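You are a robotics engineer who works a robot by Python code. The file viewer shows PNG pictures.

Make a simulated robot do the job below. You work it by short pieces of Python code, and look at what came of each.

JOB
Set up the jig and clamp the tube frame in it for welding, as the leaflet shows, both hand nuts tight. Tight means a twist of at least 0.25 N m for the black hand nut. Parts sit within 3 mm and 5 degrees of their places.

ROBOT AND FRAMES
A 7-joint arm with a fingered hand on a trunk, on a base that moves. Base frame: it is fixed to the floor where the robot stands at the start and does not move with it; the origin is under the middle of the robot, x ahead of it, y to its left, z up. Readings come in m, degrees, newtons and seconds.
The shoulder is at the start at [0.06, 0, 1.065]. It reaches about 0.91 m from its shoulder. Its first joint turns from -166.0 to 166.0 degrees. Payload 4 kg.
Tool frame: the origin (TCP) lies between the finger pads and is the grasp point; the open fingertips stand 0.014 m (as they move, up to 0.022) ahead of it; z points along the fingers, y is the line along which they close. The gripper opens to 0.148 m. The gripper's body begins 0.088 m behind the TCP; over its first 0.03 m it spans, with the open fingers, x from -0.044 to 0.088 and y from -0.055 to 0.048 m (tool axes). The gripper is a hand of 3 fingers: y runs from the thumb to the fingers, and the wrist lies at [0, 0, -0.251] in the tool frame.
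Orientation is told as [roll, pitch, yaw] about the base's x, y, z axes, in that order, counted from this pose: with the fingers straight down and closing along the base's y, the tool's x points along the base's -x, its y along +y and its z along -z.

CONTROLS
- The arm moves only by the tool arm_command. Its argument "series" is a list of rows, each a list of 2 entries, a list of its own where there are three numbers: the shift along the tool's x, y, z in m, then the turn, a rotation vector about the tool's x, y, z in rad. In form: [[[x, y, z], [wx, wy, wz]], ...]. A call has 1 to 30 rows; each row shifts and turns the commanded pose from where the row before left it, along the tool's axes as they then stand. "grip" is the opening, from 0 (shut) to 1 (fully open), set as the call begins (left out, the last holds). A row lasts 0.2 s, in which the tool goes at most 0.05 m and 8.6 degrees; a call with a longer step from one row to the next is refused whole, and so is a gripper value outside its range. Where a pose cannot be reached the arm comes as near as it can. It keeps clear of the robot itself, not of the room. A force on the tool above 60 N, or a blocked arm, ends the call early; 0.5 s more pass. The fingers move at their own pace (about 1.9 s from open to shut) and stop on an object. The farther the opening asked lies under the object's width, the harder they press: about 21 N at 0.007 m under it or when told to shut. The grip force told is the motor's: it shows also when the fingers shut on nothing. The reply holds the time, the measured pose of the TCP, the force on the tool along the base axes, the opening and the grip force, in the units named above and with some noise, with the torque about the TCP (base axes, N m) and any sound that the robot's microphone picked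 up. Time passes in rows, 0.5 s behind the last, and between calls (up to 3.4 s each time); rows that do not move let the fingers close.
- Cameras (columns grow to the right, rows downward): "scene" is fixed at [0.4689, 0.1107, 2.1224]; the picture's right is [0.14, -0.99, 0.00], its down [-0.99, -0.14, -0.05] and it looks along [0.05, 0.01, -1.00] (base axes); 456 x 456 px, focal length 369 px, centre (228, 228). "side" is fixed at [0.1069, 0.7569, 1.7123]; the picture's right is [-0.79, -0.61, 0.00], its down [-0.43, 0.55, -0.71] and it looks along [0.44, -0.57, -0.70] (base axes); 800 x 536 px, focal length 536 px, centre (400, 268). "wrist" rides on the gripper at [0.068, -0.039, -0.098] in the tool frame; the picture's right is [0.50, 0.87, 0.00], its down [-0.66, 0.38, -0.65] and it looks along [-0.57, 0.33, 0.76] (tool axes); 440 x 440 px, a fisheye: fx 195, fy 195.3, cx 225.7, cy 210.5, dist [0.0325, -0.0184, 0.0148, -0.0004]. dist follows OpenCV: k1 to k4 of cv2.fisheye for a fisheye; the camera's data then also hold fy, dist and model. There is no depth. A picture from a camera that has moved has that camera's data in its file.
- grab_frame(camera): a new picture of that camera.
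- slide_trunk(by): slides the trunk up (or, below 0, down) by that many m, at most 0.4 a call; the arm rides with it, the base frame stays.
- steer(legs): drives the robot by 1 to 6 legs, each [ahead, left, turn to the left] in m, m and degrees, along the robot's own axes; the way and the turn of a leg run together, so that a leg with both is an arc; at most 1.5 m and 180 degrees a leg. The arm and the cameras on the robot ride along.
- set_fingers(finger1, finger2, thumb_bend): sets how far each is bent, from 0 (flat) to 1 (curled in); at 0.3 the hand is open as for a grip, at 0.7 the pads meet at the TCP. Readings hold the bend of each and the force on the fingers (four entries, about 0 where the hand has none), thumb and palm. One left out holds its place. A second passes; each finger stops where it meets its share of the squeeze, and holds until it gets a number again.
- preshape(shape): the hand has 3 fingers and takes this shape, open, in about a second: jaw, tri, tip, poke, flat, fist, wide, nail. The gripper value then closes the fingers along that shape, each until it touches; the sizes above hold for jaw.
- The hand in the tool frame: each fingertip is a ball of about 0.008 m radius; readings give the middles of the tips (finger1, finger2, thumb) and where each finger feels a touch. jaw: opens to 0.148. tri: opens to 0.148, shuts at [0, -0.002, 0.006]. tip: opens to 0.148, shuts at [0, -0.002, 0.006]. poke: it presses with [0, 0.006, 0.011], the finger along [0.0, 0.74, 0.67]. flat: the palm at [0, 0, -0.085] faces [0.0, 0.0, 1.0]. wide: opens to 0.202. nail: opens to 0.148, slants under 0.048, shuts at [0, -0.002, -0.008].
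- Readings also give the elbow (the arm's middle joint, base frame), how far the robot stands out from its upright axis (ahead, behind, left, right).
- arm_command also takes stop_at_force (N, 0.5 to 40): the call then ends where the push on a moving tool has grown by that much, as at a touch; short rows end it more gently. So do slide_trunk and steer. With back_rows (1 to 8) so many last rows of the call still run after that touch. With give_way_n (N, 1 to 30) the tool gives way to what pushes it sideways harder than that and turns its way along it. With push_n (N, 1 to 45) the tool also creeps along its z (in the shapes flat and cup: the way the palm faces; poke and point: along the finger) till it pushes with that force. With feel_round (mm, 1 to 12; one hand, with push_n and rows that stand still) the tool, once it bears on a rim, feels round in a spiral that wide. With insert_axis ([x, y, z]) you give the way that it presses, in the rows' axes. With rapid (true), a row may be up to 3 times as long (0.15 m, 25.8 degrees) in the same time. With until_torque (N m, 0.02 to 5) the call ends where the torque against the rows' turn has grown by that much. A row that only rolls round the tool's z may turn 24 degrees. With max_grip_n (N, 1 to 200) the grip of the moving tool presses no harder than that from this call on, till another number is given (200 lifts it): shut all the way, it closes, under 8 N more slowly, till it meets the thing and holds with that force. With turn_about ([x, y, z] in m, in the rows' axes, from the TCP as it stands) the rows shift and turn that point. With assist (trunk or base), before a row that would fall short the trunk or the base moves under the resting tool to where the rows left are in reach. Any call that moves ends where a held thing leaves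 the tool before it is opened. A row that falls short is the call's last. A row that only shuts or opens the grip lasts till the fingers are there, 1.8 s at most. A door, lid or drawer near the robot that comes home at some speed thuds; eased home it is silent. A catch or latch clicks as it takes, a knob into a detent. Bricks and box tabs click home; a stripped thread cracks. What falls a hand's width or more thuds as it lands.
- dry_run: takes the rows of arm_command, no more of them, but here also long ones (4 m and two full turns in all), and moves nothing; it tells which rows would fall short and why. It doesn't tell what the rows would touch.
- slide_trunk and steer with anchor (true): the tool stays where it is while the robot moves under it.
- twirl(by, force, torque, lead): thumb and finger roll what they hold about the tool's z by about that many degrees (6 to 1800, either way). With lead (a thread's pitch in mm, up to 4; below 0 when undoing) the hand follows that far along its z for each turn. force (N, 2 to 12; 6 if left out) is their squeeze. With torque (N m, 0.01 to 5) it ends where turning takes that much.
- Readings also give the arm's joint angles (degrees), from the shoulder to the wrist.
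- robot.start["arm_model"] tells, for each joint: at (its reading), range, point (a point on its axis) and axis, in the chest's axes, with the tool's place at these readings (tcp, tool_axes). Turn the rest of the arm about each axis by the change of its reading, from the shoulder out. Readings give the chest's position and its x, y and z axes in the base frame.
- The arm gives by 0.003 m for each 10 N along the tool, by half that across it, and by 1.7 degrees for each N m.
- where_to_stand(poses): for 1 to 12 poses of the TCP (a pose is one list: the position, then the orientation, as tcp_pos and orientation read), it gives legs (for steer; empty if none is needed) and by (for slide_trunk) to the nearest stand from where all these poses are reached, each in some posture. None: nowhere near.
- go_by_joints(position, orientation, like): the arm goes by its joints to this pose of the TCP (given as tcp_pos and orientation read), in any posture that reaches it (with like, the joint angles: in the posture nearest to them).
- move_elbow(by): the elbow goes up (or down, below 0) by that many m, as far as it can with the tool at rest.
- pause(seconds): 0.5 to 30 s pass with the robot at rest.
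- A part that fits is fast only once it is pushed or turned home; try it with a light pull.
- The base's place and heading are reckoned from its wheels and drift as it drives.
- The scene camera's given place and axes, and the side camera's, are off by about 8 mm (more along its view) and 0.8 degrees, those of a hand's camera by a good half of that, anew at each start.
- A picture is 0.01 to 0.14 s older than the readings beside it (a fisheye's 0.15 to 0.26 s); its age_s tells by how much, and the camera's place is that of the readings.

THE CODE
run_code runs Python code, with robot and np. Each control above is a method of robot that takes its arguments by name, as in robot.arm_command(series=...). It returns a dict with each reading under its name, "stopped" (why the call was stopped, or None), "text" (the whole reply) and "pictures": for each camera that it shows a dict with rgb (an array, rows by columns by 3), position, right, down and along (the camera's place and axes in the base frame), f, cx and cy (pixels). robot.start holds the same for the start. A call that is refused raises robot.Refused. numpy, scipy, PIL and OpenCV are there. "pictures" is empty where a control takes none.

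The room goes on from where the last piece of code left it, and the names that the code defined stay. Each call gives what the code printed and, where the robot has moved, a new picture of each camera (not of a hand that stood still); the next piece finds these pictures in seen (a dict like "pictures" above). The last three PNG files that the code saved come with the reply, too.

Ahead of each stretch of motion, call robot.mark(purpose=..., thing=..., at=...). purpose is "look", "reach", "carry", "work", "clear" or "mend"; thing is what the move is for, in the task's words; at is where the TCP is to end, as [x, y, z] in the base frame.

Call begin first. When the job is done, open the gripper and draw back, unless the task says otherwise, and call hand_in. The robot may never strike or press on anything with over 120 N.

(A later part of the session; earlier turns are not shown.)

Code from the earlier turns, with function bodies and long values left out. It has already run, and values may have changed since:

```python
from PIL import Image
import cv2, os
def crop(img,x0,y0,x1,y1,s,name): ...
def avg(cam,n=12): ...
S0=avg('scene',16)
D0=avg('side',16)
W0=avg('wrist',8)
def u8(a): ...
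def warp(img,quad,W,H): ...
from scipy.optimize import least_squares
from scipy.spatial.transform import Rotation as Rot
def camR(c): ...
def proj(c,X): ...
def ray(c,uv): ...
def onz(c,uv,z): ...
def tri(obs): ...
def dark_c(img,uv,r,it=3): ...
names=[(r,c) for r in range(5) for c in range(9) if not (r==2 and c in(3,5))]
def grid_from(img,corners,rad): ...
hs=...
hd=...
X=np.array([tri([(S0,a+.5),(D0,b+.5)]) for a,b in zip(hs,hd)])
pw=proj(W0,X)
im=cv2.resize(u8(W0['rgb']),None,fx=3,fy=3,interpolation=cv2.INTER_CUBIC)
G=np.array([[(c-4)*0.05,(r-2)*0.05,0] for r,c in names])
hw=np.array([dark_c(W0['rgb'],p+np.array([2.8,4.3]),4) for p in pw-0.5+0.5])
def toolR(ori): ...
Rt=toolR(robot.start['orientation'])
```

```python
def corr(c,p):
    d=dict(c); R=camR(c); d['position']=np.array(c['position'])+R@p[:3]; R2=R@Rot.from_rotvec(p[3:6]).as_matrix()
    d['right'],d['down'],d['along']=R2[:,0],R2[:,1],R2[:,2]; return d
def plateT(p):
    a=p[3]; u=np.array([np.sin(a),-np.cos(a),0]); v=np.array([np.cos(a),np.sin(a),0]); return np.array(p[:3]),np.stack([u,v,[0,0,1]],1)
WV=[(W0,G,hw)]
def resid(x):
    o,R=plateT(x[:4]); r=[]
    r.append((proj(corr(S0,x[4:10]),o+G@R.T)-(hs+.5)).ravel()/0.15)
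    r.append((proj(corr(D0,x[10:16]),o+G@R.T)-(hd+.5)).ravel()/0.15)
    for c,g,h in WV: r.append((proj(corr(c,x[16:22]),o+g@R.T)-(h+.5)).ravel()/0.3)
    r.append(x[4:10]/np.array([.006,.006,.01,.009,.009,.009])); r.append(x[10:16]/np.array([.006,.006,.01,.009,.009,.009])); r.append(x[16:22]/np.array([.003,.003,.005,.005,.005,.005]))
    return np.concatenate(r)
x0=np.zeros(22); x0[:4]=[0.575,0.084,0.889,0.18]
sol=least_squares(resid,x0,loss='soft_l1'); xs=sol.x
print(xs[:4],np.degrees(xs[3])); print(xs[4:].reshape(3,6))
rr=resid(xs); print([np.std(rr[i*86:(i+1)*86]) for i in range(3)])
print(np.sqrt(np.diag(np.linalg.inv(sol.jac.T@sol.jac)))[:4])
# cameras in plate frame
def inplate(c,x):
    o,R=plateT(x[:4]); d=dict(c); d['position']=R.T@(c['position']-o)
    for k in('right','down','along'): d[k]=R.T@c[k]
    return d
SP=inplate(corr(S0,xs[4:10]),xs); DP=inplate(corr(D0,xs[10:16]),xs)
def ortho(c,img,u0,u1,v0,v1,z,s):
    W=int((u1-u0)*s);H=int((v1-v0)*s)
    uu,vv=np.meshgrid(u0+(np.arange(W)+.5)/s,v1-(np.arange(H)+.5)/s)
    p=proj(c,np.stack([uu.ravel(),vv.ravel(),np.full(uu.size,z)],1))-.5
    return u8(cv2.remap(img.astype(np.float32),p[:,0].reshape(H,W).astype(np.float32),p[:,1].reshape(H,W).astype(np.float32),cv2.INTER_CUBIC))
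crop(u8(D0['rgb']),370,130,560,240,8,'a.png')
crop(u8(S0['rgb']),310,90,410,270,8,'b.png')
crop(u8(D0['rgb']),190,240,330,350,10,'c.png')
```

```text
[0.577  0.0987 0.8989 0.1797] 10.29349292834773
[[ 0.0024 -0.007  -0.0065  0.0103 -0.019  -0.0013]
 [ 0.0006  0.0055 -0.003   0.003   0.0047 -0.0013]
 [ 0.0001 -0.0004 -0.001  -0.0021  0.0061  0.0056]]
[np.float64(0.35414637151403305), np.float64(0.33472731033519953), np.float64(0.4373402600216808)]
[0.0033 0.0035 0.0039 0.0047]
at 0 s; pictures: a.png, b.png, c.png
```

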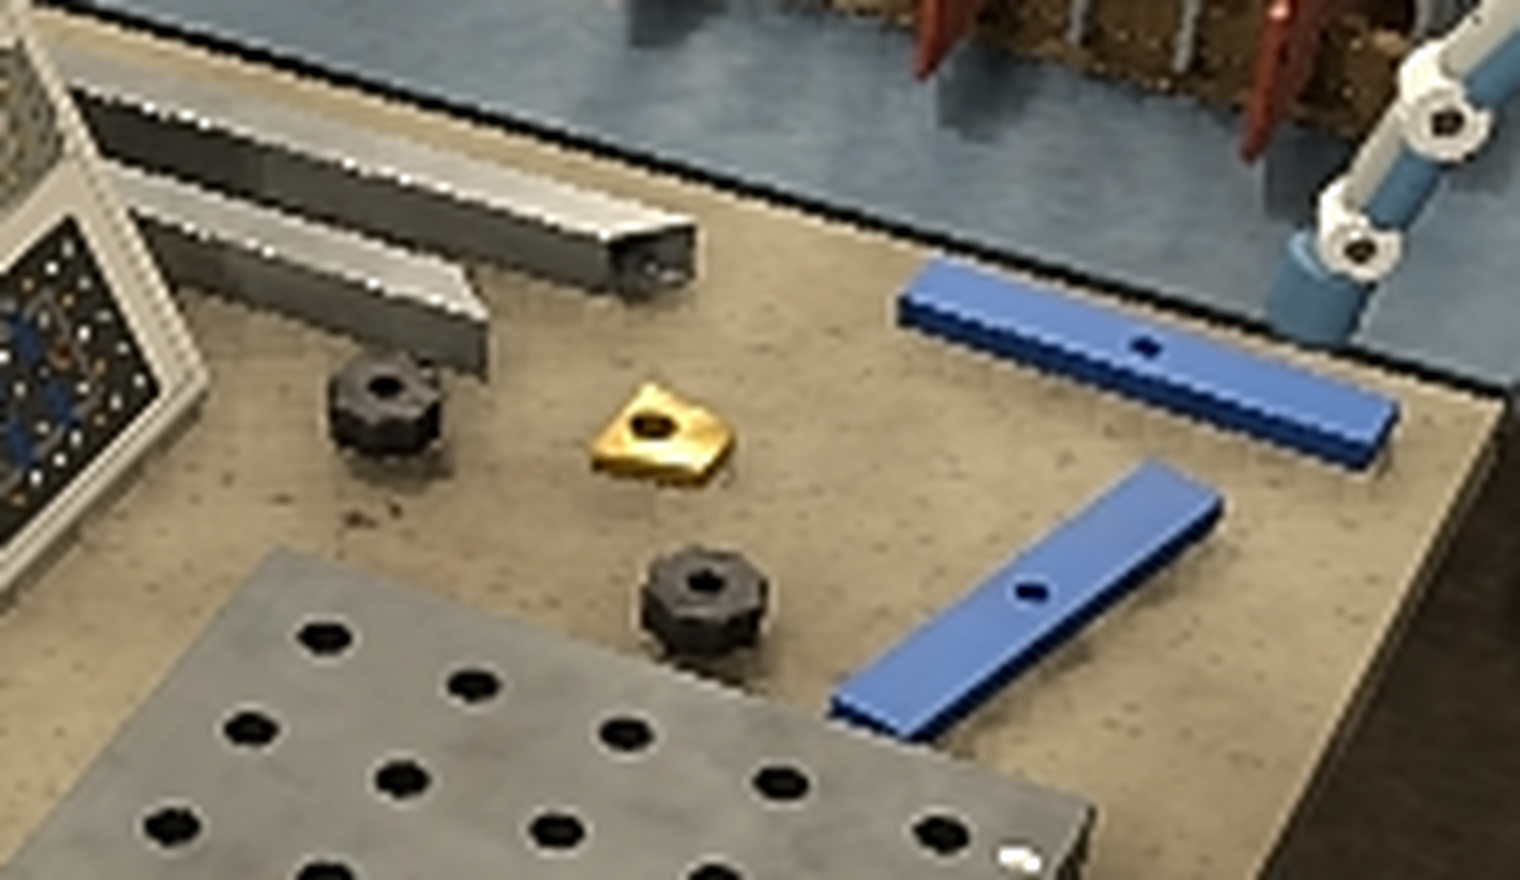

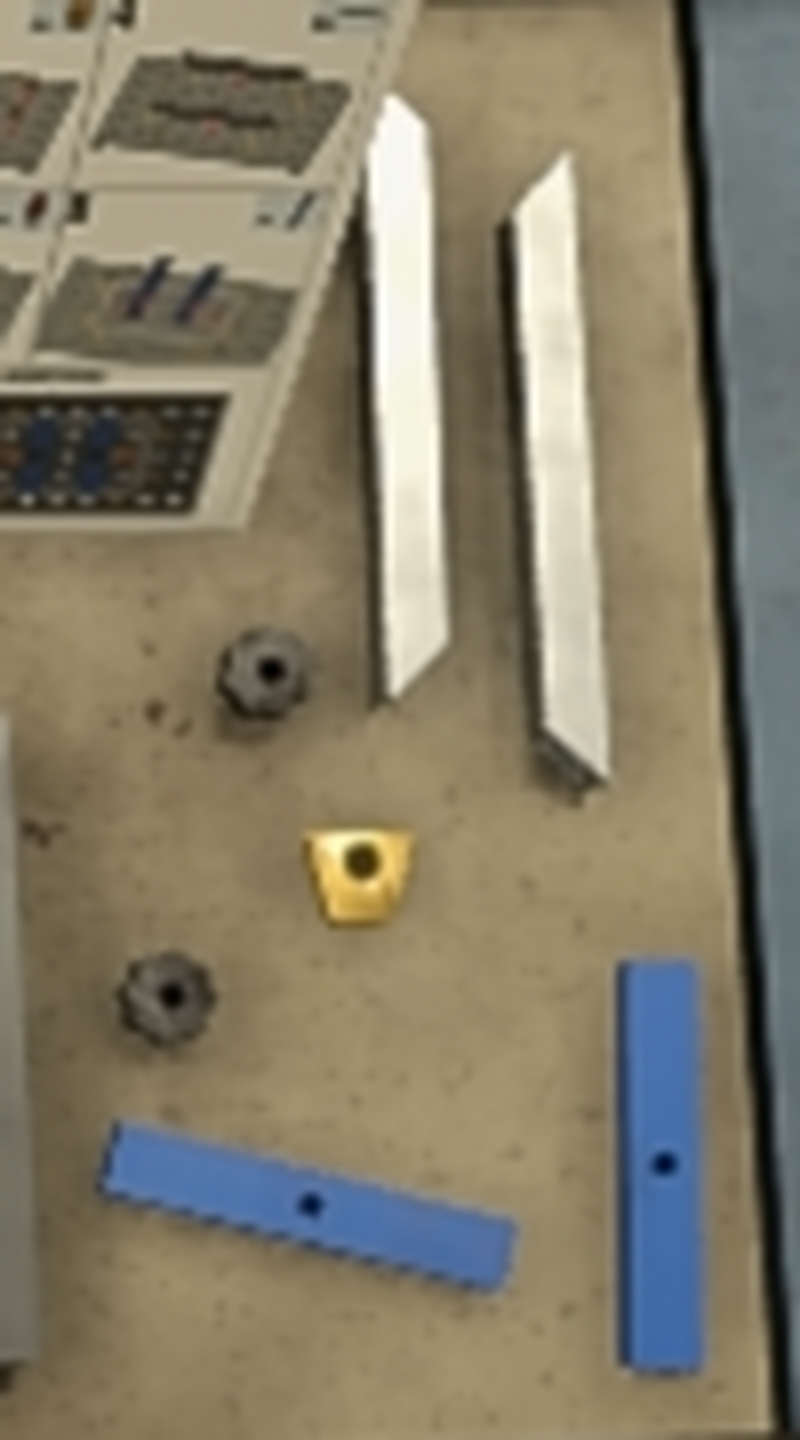

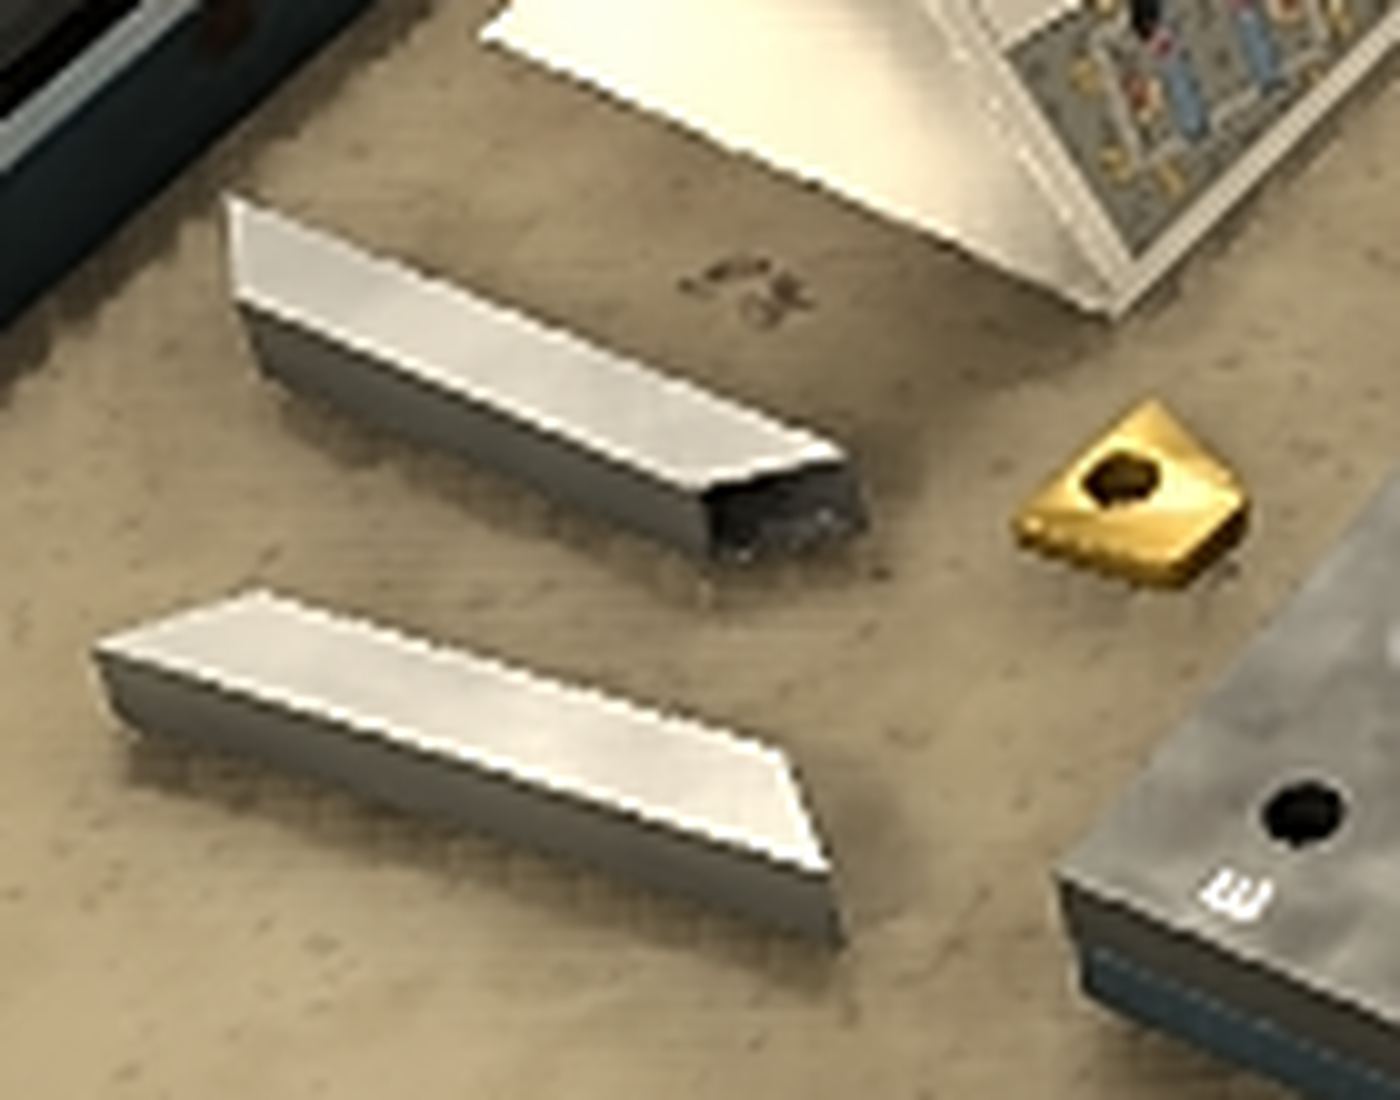

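```python
sb=lambda x,y:(310+x/8,90+y/8)
da=lambda x,y:(370+x/8,130+y/8)
dc=lambda x,y:(190+x/10,240+y/10)
sc=lambda x,y:(85+x/4,70+y/4)
dd=lambda x,y:(180+x/3.5,130+y/3.5)
def T(n,a,b):
    x=tri([(SP,a),(DP,b)]); e=np.abs(np.r_[proj(SP,x)[0]-a,proj(DP,x)[0]-b]).max()
    print(n,np.round(x*1000,1),round(e,2)); return x
T('nut1 top',sb(172,995),da(706,581)); T('nut2 top',sb(271,670),da(384,385))
T('brassR hole',sb(362,861),da(654,425)); T('brassL hole',sc(482,383),dc(1121,481))
T('strap1 hole',sb(311,1204),da(1031,592)); T('strap2 hole',sb(665,1163),da(1146,347))
T('L1 tip',sb(391,704),da(488,320)); T('L1 in',sb(449,640),da(463,266))
T('L2 tip',sb(612,782),da(697,219)); T('L2 in',sb(545,724),da(608,238))
T('S1 tip near',sc(338,408),dc(835,872)); T('S1 tip far',sc(305,211),dc(88,652))
T('S2 tip near',sc(444,330),dc(850,452)); T('S2 tip far',sc(437,132),dc(225,192))
T('stud4',sc(567,606),dd(772,494)); T('stud6',sc(692,601),dd(847,393))
T('rack hole1',sc(237,519),dd(371,857)); T('rack hole2',sc(238,590),dd(467,903))
T('red1',sc(86,520),dd(212,1012)); T('red2',sc(156,517),dd(291,914))
for n,a,b in [('y00',(87,737),(537,1177)),('y01',(158,733),(606,1067)),('y02',(231,730),(671,964)),('y10',(85,664),(422,1118)),('y11',(157,661),(496,1011)),('y12',(229,657),(564,915)),('y20',(84,592),(314,1063)),('y21',(156,588),(390,961))]:
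    T(n,sc(*a),dd(*b))
T('leaf TL',(214.5,78.5),(226,152));T('leaf TR',(366,78),(344,73));T('leaf BR',(340,156),(395.5,177.5));T('leaf BL',(218.5,156),(301,271))
T('stain',sc(497,254),dc(750,290)); T('stain2',sb(153,712),da(357,517))
T('plate E1',sc(346,461),dd(406,692)); T('plate A9',sc(917,760),dd(1143,353))
T('table corner',sb(775,1432),da(1505,402))
Image.fromarray(ortho(SP,S0['rgb'],-0.52,0.58,-0.2,0.46,-0.02,1400)).save('a.png')
```

```text
nut1 top [302.3  15.7 -17.6] 0.06
nut2 top [351.7 152.7 -17.3] 0.07
brassR hole [389.7  70.6 -30.4] 0.21
brassL hole [-118.9  203.7  -30.7] 0.11
strap1 hole [358.6 -74.5 -28.4] 0.03
strap2 hole [508.5 -62.8 -28.8] 0.03
L1 tip [400.6 136.3 -15.5] 0.31
L1 in [427.9 160.9 -17. ] 0.49
L2 tip [491.5  98.4 -15.7] 0.0
L2 in [465.6 122.9 -15.8] 0.55
S1 tip near [-242.7  184.8  -19.2] 0.26
S1 tip far [-266.3  358.3  -19.4] 0.03
S2 tip near [-149.5  248.6  -15.3] 0.7
S2 tip far [-149.3  421.7  -14. ] 0.33
stud4 [-50.9  -0.4  54.2] 0.12
stud6 [49.1 -0.4 53.3] 0.17
rack hole1 [-329.3   90.4   -8.6] 0.07
rack hole2 [-329.9   30.    -8.1] 0.2
red1 [-448.4   90.4   19.5] 0.02
red2 [-389.3   90.    21.1] 0.16
y00 [-448.7  -89.7   24.9] 0.06
y01 [-390.1  -89.1   24.5] 0.36
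y02 [-330.   -89.1   24.3] 0.43
y10 [-449.2  -29.8   25.4] 0.03
y11 [-389.6  -29.8   25.5] 0.12
y12 [-330.3  -29.3   24. ] 0.51
y20 [-449.4   29.8   24.4] 0.04
y21 [-389.7   30.5   23.7] 0.18
leaf TL [-66.2 387.1 227.5] 0.42
leaf TR [354.4 368.3 227.2] 0.47
leaf BR [346.9 218.4 -33.3] 0.04
leaf BL [-73.1 237.8 -34.3] 0.5
stain [-102.   319.   -39.2] 0.23
stain2 [306.4 140.4 -37.9] 0.04
plate E1 [-234.   134.7   -2.1] 0.07
plate A9 [ 232.3 -134.8    0. ] 0.04
table corner [ 552.7 -178.6  -41.6] 0.06
at 0 s; pictures: a.png
```

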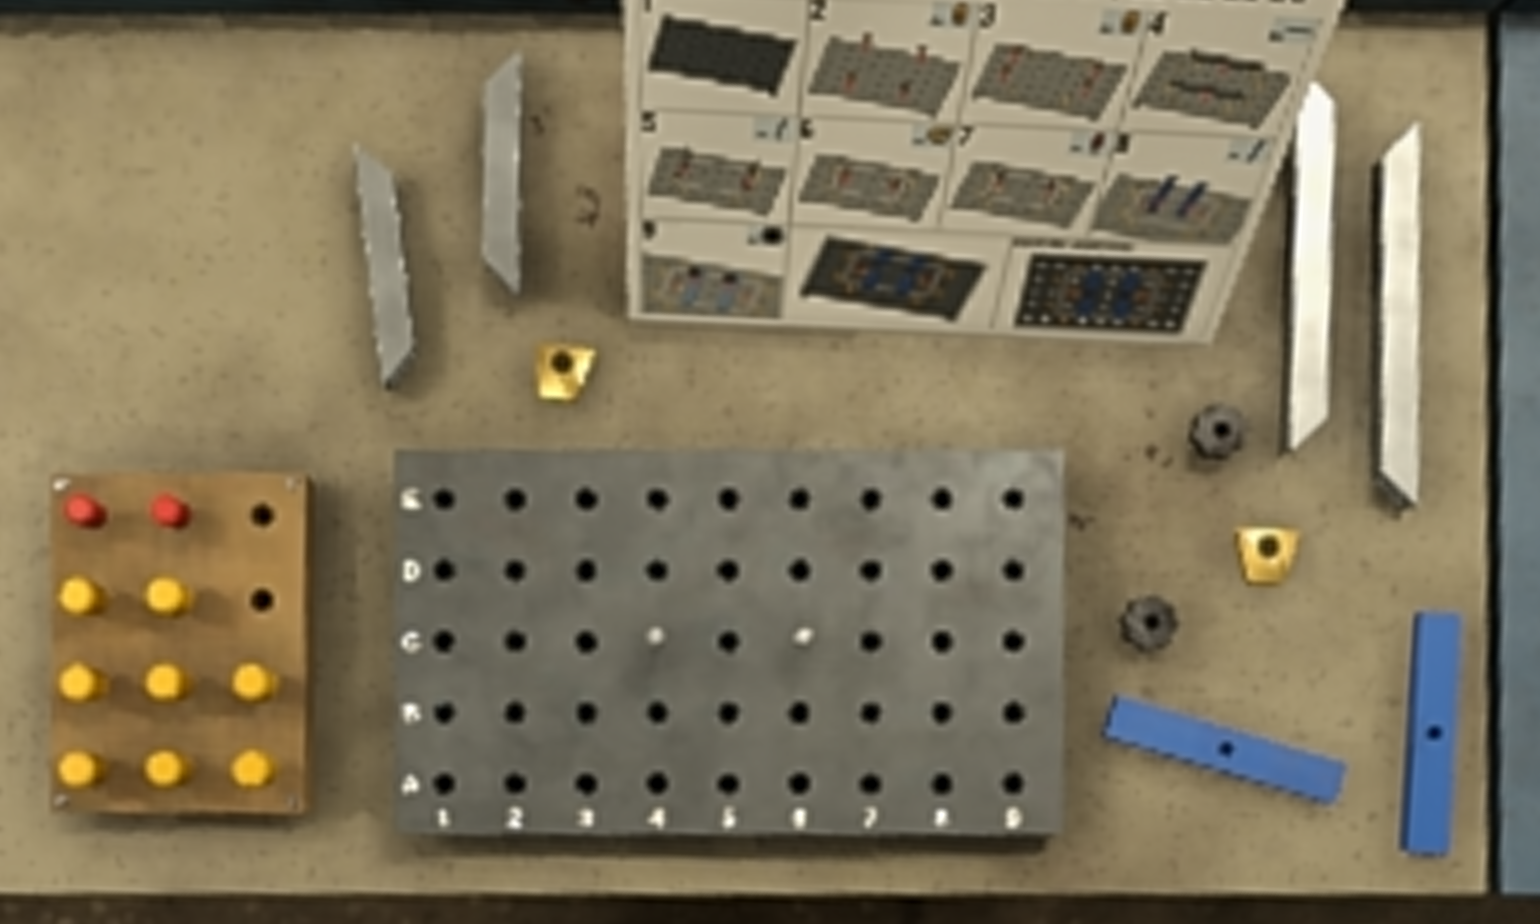

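```python
crop(u8(S0['rgb']),150,260,370,456,6,'a.png')
crop(u8(D0['rgb']),460,150,800,536,3.5,'b.png')
SC=corr(S0,xs[4:10]); DC=corr(D0,xs[10:16]); WC=corr(W0,xs[16:22])
print(SC['position'],DC['position'])
O,RP=plateT(xs[:4])
def B(u,v,z=0): return O+RP@np.array([u,v,z])
yaw=np.degrees(xs[3])
for nm,ps in [('stops',[(-.45,.03,.02),(-.45,-.09,.02),(.1,.1,.02),(.15,.05,.02),(.15,-.05,.02)]),('long',[(.41,.274,-.025),(.48,.235,-.025),(0,.075,.015),(0,-.075,.015)]),('short',[(-.16,.335,-.025),(-.24,.27,-.025),(.125,0,.015)])]:
    r=robot.where_to_stand(poses=[list(B(*p))+[0,0,yaw] for p in ps]); print(nm,r['text'])
```

```text
[0.4758 0.1093 2.1293] [0.1028 0.7613 1.7105]
stops legs: [[0.15, 0.15, 0.0]]
by: 0.0
long legs: [[0.45, -0.075, 0.0], [0.0, 0.0, 15.0]]
by: -0.2
short legs: [[0.375, 0.15, 0.0], [0.0, 0.0, 15.0]]
by: -0.2
at 0 s; pictures: scene, wrist, side, a.png, b.png
```

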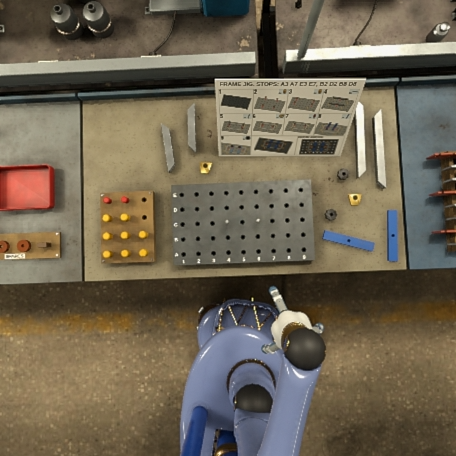

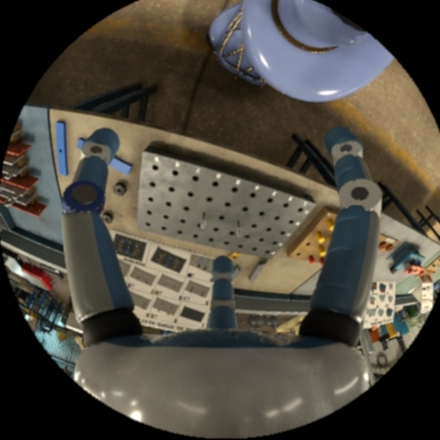

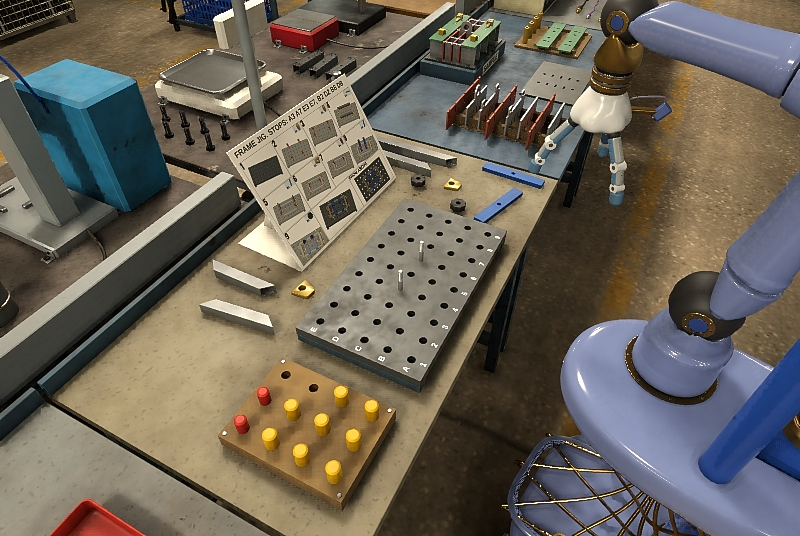

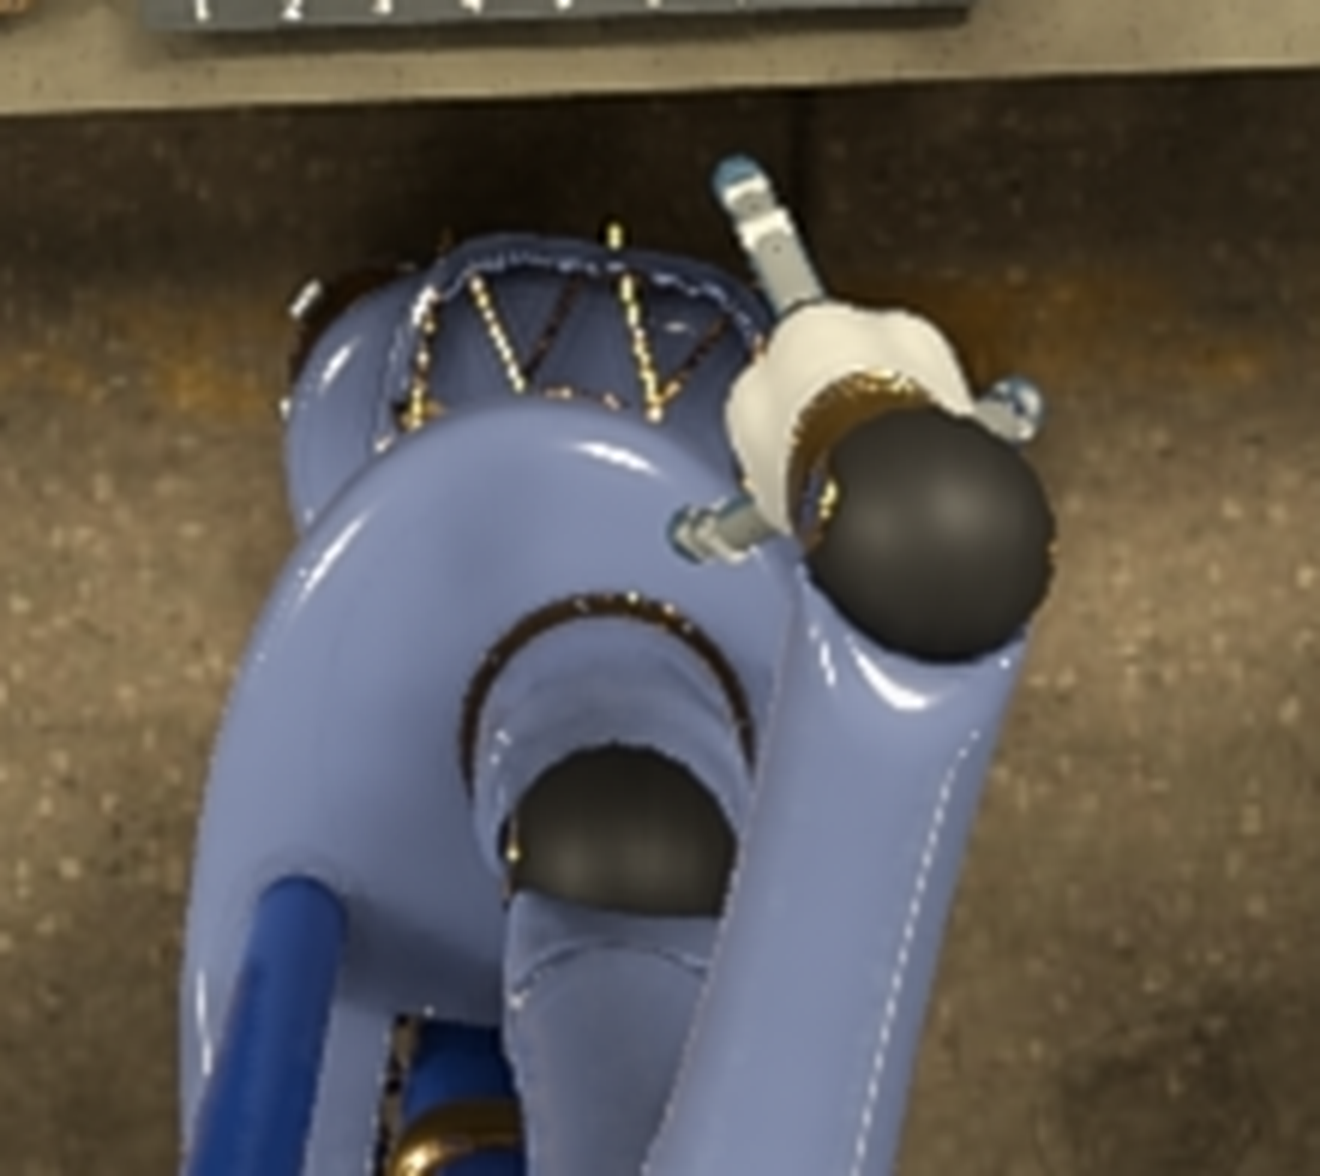

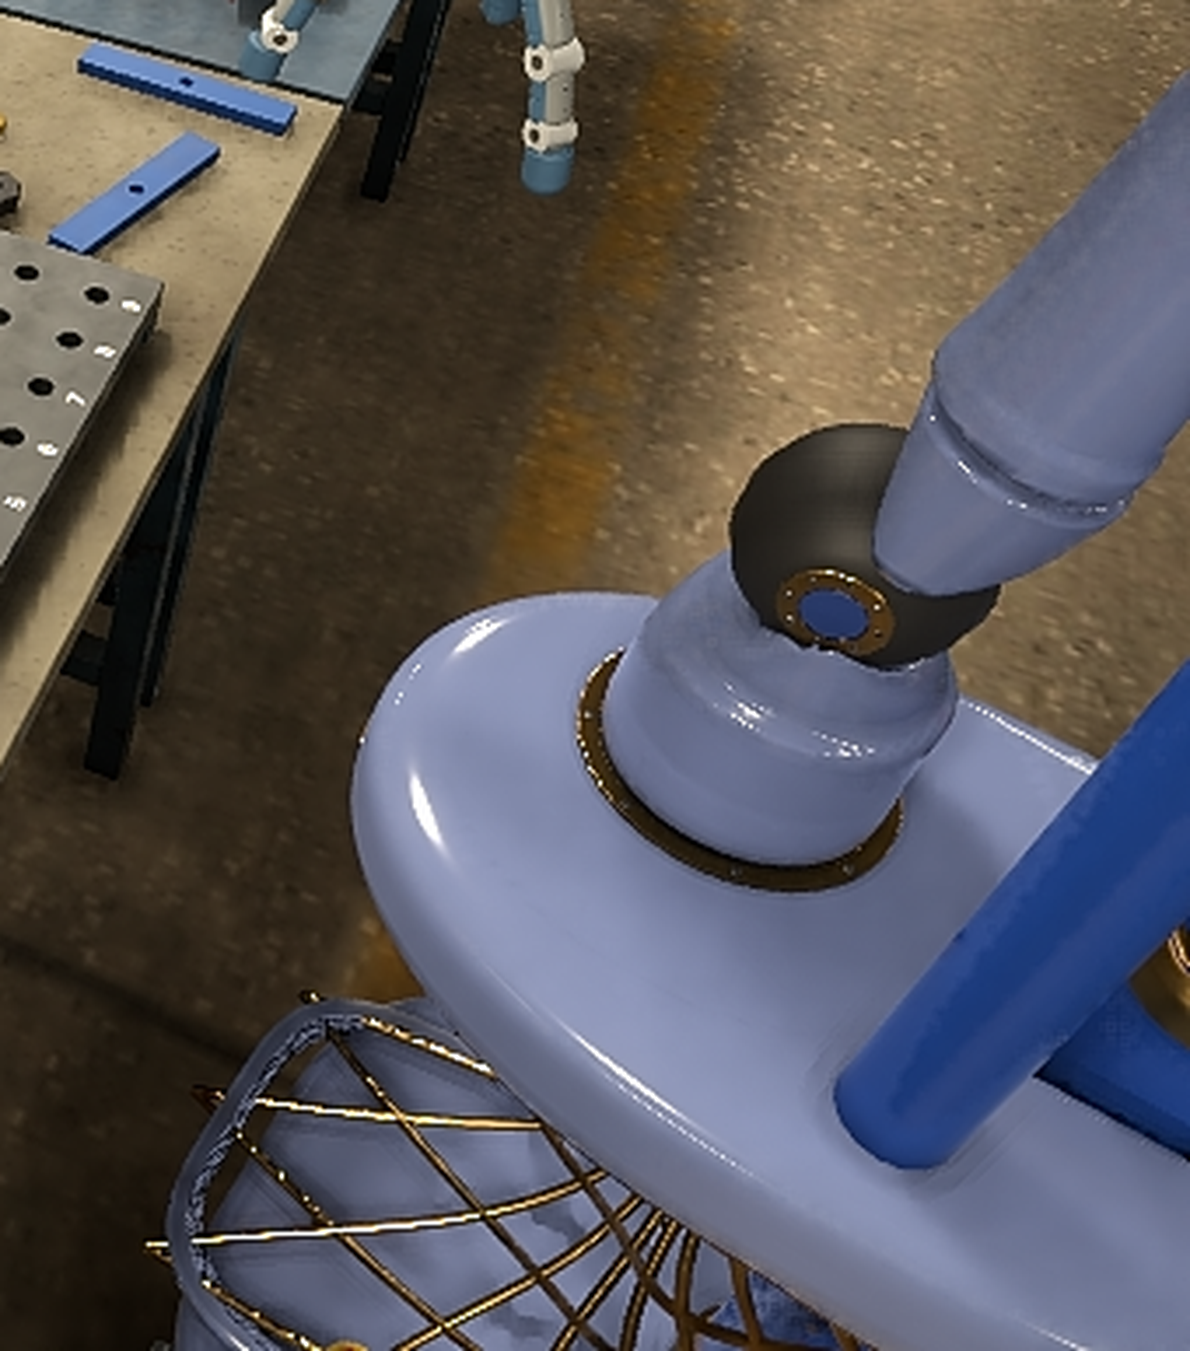

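```python
sa=lambda x,y:(150+x/6,260+y/6); db=lambda x,y:(460+x/3.5,150+y/3.5)
for z in (0.84,0.86,0.88,0.90):
    print(z,'scene',np.round(onz(SC,[sa(560,400),sa(380,450),sa(700,450),sa(250,640),sa(185,950)],z)[:,:2],3).tolist())
    print(z,'side ',np.round(onz(DC,[db(600,592),db(450,620),db(370,720),db(355,830),db(420,990),db(600,1170)],z)[:,:2],3).tolist())
print('spoke',tri([(SC,sa(614,226)),(DC,db(195,1088))]),tri([(SC,sa(447,232)),(DC,db(145,1245))]))
print('leg',RP.T@(onz(DC,[db(100,778),db(375,198),db(150,705)],0)-O).T)
print('wrist legs',RP.T@(onz(WC,[(885/3,405/3),(925/3,425/3),(420/3,255/3),(470/3,262/3)],0)-O).T)
AM=robot.start['arm_model']
def fk(q):
    R=np.eye(3); t=np.zeros(3)
    for i in range(7):
        a=np.array(AM['axis'][i]); a/=np.linalg.norm(a); p=np.array(AM['point'][i])
        Ri=Rot.from_rotvec(a*np.radians(q[i]-AM['at'][i])).as_matrix()
        t=t+R@(p-Ri@p); R=R@Ri
    return R@np.array(AM['tcp'])+t, R@np.array(AM['tool_axes']).T
for q4 in (2,10,20,30,40,50,60):
    p,R=fk([0,70,0,q4,0,90,-90]); w=p-0.251*R[:,2]; print(q4,np.linalg.norm(w-np.array([0.06,0,0])))
crop(u8(W0['rgb']),90,60,440,260,4,'a.png')
```

```text
0.84 scene [[0.225, 0.045], [0.183, 0.143], [0.209, -0.038], [0.066, 0.201], [-0.109, 0.213]]
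0.84 side  [[0.16, -0.128], [0.223, -0.051], [0.229, 0.046], [0.204, 0.119], [0.137, 0.187], [0.031, 0.222]]
0.86 scene [[0.229, 0.046], [0.187, 0.143], [0.213, -0.036], [0.073, 0.2], [-0.1, 0.211]]
0.86 side  [[0.159, -0.107], [0.22, -0.033], [0.226, 0.063], [0.202, 0.134], [0.136, 0.2], [0.032, 0.234]]
0.88 scene [[0.233, 0.047], [0.192, 0.142], [0.217, -0.033], [0.079, 0.198], [-0.091, 0.209]]
0.88 side  [[0.157, -0.087], [0.218, -0.014], [0.224, 0.079], [0.199, 0.149], [0.135, 0.213], [0.034, 0.247]]
0.9 scene [[0.237, 0.048], [0.196, 0.142], [0.221, -0.031], [0.085, 0.197], [-0.082, 0.208]]
0.9 side  [[0.156, -0.067], [0.215, 0.005], [0.221, 0.096], [0.197, 0.164], [0.134, 0.226], [0.036, 0.259]]
spoke [ 0.2644 -0.007   0.2569] [0.2365 0.1291 0.2561]
leg [[ 0.4774  1.6372  0.5963]
 [-0.1126 -0.1137 -0.1282]
 [-0.8989 -0.8989 -0.8989]]
wrist legs [[-0.496  -0.6165  0.6055  0.4892]
 [-0.1205 -0.1188 -0.1173 -0.1243]
 [-0.8989 -0.8989 -0.8989 -0.8989]]
2 0.6613305617601867
10 0.6640206407315798
20 0.6628357071069416
30 0.6566081841818394
40 0.6453855246453467
50 0.629253249020054
60 0.6083343048676011
at 0 s; pictures: a.png
```

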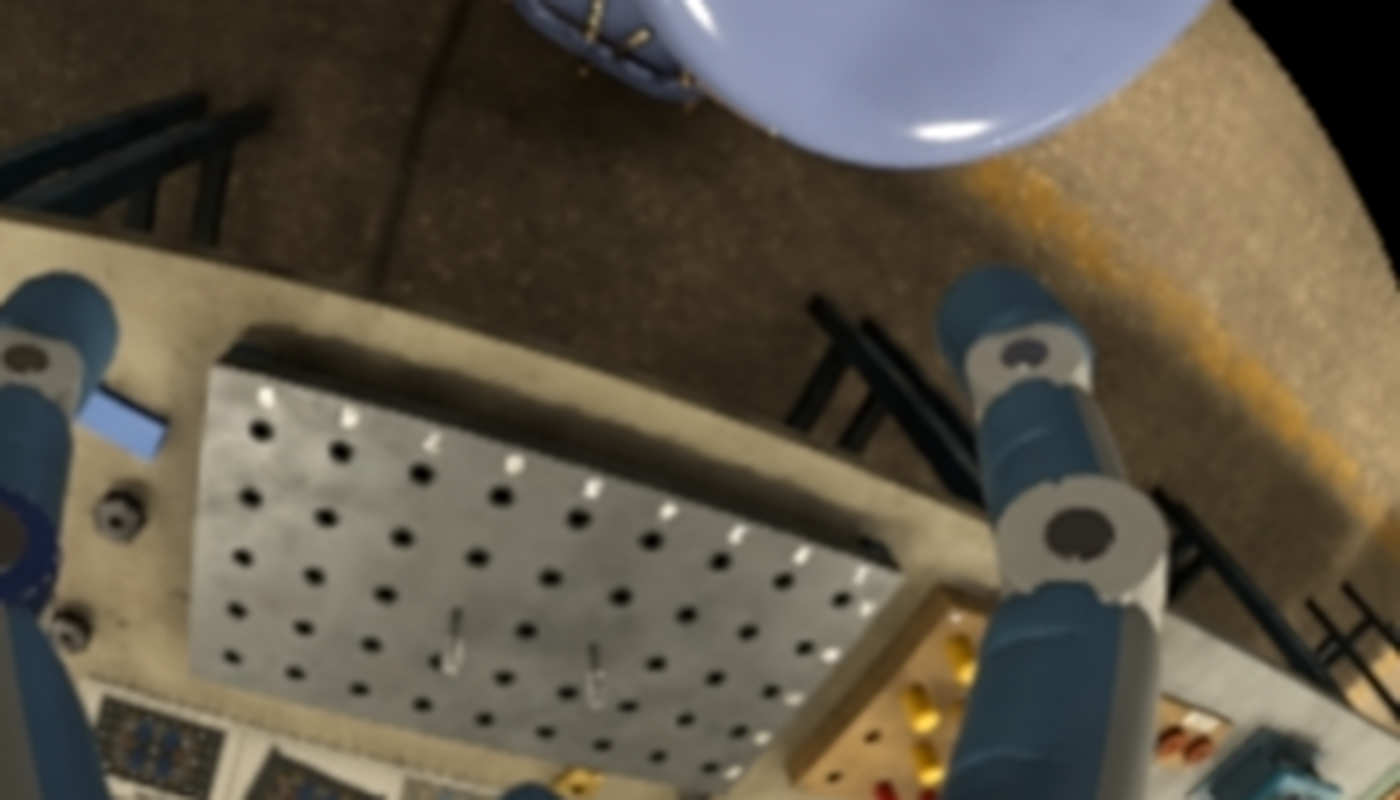

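```python
def Bv(p): return O+RP@np.array(p,float)
def Pv(x): return RP.T@(np.array(x,float)-O)
def show(r,keys=('t','stopped','tcp_pos','orientation','contact_force','ft_torque','gripper_width','gripper_force','joint angles','trunk travel left (down, up)')):
    print({k:r.get(k) for k in keys})
rb=np.array([-0.0026,-0.0018,0]); tgt=Bv([-0.12,-0.475,0]); d=tgt-rb
print(d, yaw)
robot.mark(purpose='reach',thing='stops',at=[0.3209+d[0],-0.0385+d[1]+0.057,1.196])
# an arc: way and turn run together, so give the way in the mean heading
h=np.radians(yaw/2); leg=[d[0]*np.cos(h)+d[1]*np.sin(h),-d[0]*np.sin(h)+d[1]*np.cos(h),yaw]
print(leg)
r=robot.steer(legs=[[float(v) for v in leg]]); print(r['text'])
```

```text
[0.0908 0.1337 0.8989] 10.29349292834773
[np.float64(0.10238595861705678), np.float64(0.12503321032137477), np.float64(10.29349292834773)]
t: 1.5
tcp_pos: [0.4127, 0.1523, 1.1955]
orientation: [0.1, 0.0, 10.2]
contact_force: [-0.2, -0.1, -0.2]
ft_torque: [0.03, 0.0, -0.01]
gripper_width: 0.1476
gripper_force: 0.1
shape: jaw
bend: [0.3, 0.3, 0.3]
finger forces: [0.0, 0.1, 0.1, 0.0, 0.1, 0.0]
fingertips: [[0.0714, 0.0413, 0.006], [-0.0707, 0.0402, 0.0063], [-0.0006, -0.0819, 0.0056]]
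joint angles: [-0.9, -16.1, -6.8, 103.9, -1.9, 92.1, -95.7]
elbow: [0.0906, 0.1279, 1.3967]
trunk travel left (down, up): [-0.5, 0.09]
robot x, y, heading: [0.0876, 0.1335, 10.3]
stands out: [0.404, 0.342, 0.327, 0.313]
chest position: [0.0895, 0.1349, 1.0637]
chest axes: [[0.9841, 0.1777, 0.0007], [-0.1777, 0.9841, 0.0008], [-0.0006, -0.0009, 1.0]]
at 1 s; pictures: scene, wrist, side
```

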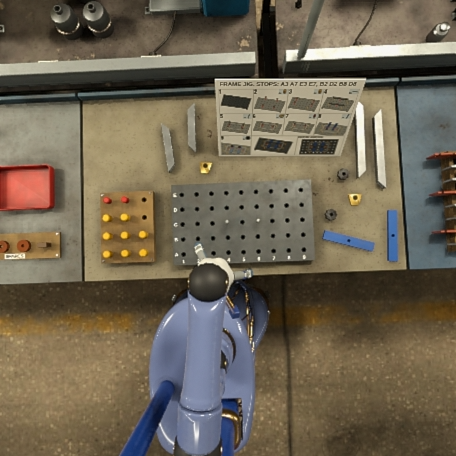

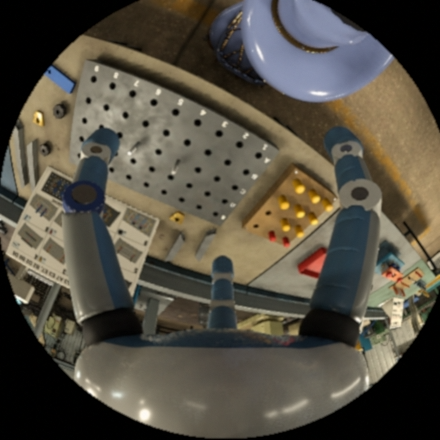

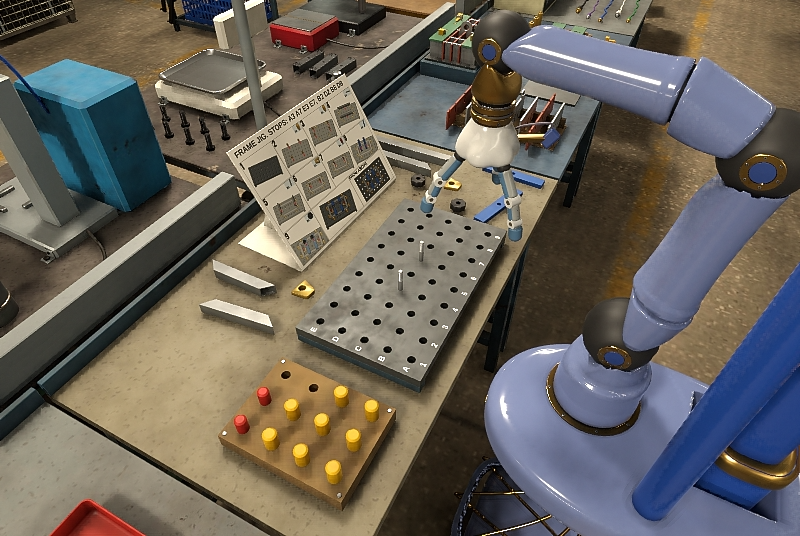

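```python
LAST=r
CAM_T=np.array([0.068,-0.039,-0.098])
Rtc=toolR([0,0,0]).T@camR(W0)
print(Rtc)
# nominal mount: looks along azimuth 150 deg, 40.86 deg off z
def nomRtc():
    al=np.array([-0.5668,0.3266,0.7564]); t=np.arccos(0.7564); az=np.radians(150)
    al=np.array([np.sin(t)*np.cos(az),np.sin(t)*np.sin(az),np.cos(t)]); ri=np.array([0.5,np.sqrt(.75),0]); return np.stack([ri,np.cross(al,ri),al],1)
print(nomRtc())
def toolpose(c):
    R=camR(c)@Rtc.T; return np.array(c['position'])-R@CAM_T,R
def ori_of(R): return Rot.from_matrix(R@np.diag([-1,1,-1.])).as_euler('xyz',degrees=True)
W1=avg('wrist',6); p,R=toolpose(W1); print(p,ori_of(R))
def wplate(c,pp=None,he=None):
    return inplate(corr(c,HE if he is None else he),PP if pp is None else pp)
HE=xs[16:22].copy(); PP=xs[:4].copy()
def find_holes(c,cp,pts,rad=0.008,search=0.008,dbg=False,minc=0.55):
    out=[];keep=[]; s=2000; h=rad*1.7+search; g=c['rgb'].astype(np.float32).mean(2)
    n=int(2*h*s); ax=(np.arange(n)+.5)/s-h; uu,vv=np.meshgrid(ax,ax)
    for i,q in enumerate(pts):
        pc=proj(cp,q)[0]
        if np.hypot(pc[0]-225.7,pc[1]-210.5)>215 or pc.min()<8 or pc.max()>432: continue
        d=q-cp['position']
        if abs(d[2])/np.linalg.norm(d)<0.3: continue
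        p=proj(cp,np.stack([q[0]+uu.ravel(),q[1]+vv.ravel(),np.full(uu.size,q[2])],1))-.5
        im=cv2.remap(g,p[:,0].reshape(n,n).astype(np.float32),p[:,1].reshape(n,n).astype(np.float32),cv2.INTER_LINEAR)
        m=int(2*rad*1.7*s); a2=(np.arange(m)+.5)/s-m/2/s; rr=np.hypot(*np.meshgrid(a2,a2))
        tm=np.clip((rr-rad)/0.002+.5,0,1).astype(np.float32)
        res=cv2.matchTemplate(im,tm,cv2.TM_CCOEFF_NORMED); k=np.unravel_index(res.argmax(),res.shape)
        if res.max()<0.85: continue
        cu,cv_=ax[0]+(k[1]+(m-1)/2)/s,ax[0]+(k[0]+(m-1)/2)/s
        ok=True
        for it in range(3):
            dd_=np.hypot(uu-cu,vv-cv_); ring=im[(dd_>rad*1.45)&(dd_<rad*1.75)]; bg=np.median(ring); lo=np.median(im[dd_<rad*.6])
            if (bg-lo)/bg<minc or ring.std()/bg>0.16: ok=False;break
            w=np.clip(((bg-im)/(bg-lo)-0.3)/0.4,0,1)*(dd_<rad*1.5); cu,cv_=(w*uu).sum()/w.sum(),(w*vv).sum()/w.sum()
        if not ok: continue
        area=w.sum()/s**2
        if not 0.7<area/(np.pi*rad**2)<1.25: continue
        keep.append(i); out.append(proj(cp,q+np.array([cu,cv_,0]))[0]-.5)
        if dbg: print(i,round(cu*1000,1),round(cv_*1000,1),round(np.sqrt(area/np.pi)*1000,2))
    return np.array(pts)[keep],np.array(out)
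g1,h1=find_holes(W1,wplate(W1),G,dbg=True)
print(len(g1))
Image.fromarray(ortho(wplate(W1),W1['rgb'],-0.52,0.58,-0.2,0.46,0,1300)).save('a.png')
```

```text
[[ 0.4994 -0.6552 -0.5668]
 [ 0.8664  0.3778  0.3266]
 [ 0.0002 -0.6542  0.7563]]
[[ 0.5    -0.6551 -0.5665]
 [ 0.866   0.3782  0.3271]
 [ 0.     -0.6541  0.7564]]
[0.4142 0.1514 1.1968] [ 0.0095 -0.0077 10.266 ]
0 0.9 0.9 7.14
1 1.1 0.9 7.19
2 1.1 0.8 7.06
3 1.1 0.7 7.06
4 1.4 0.6 7.04
5 1.1 0.5 6.96
6 1.3 0.8 7.22
7 1.0 0.3 7.05
8 1.0 0.4 7.03
9 1.1 1.4 7.15
10 1.2 1.2 7.13
11 1.1 0.9 7.11
12 1.4 1.1 7.16
13 1.8 0.9 7.09
14 1.4 0.7 7.13
15 1.1 0.3 6.78
16 1.4 0.2 7.01
17 1.5 0.4 7.03
18 1.1 1.8 7.07
19 1.2 1.4 7.14
20 1.6 1.4 7.08
21 1.4 1.0 7.02
24 1.5 0.7 6.95
25 1.4 1.7 7.11
26 1.1 1.9 7.17
27 1.5 1.5 6.96
28 1.5 1.4 7.03
29 1.4 1.3 7.09
30 1.7 1.3 6.96
33 1.3 1.1 7.23
34 1.2 2.4 7.11
35 1.5 2.0 7.05
36 1.7 2.1 7.18
37 1.9 1.5 6.94
38 1.7 1.6 7.01
39 1.7 1.5 7.11
36
at 1 s; pictures: a.png
```

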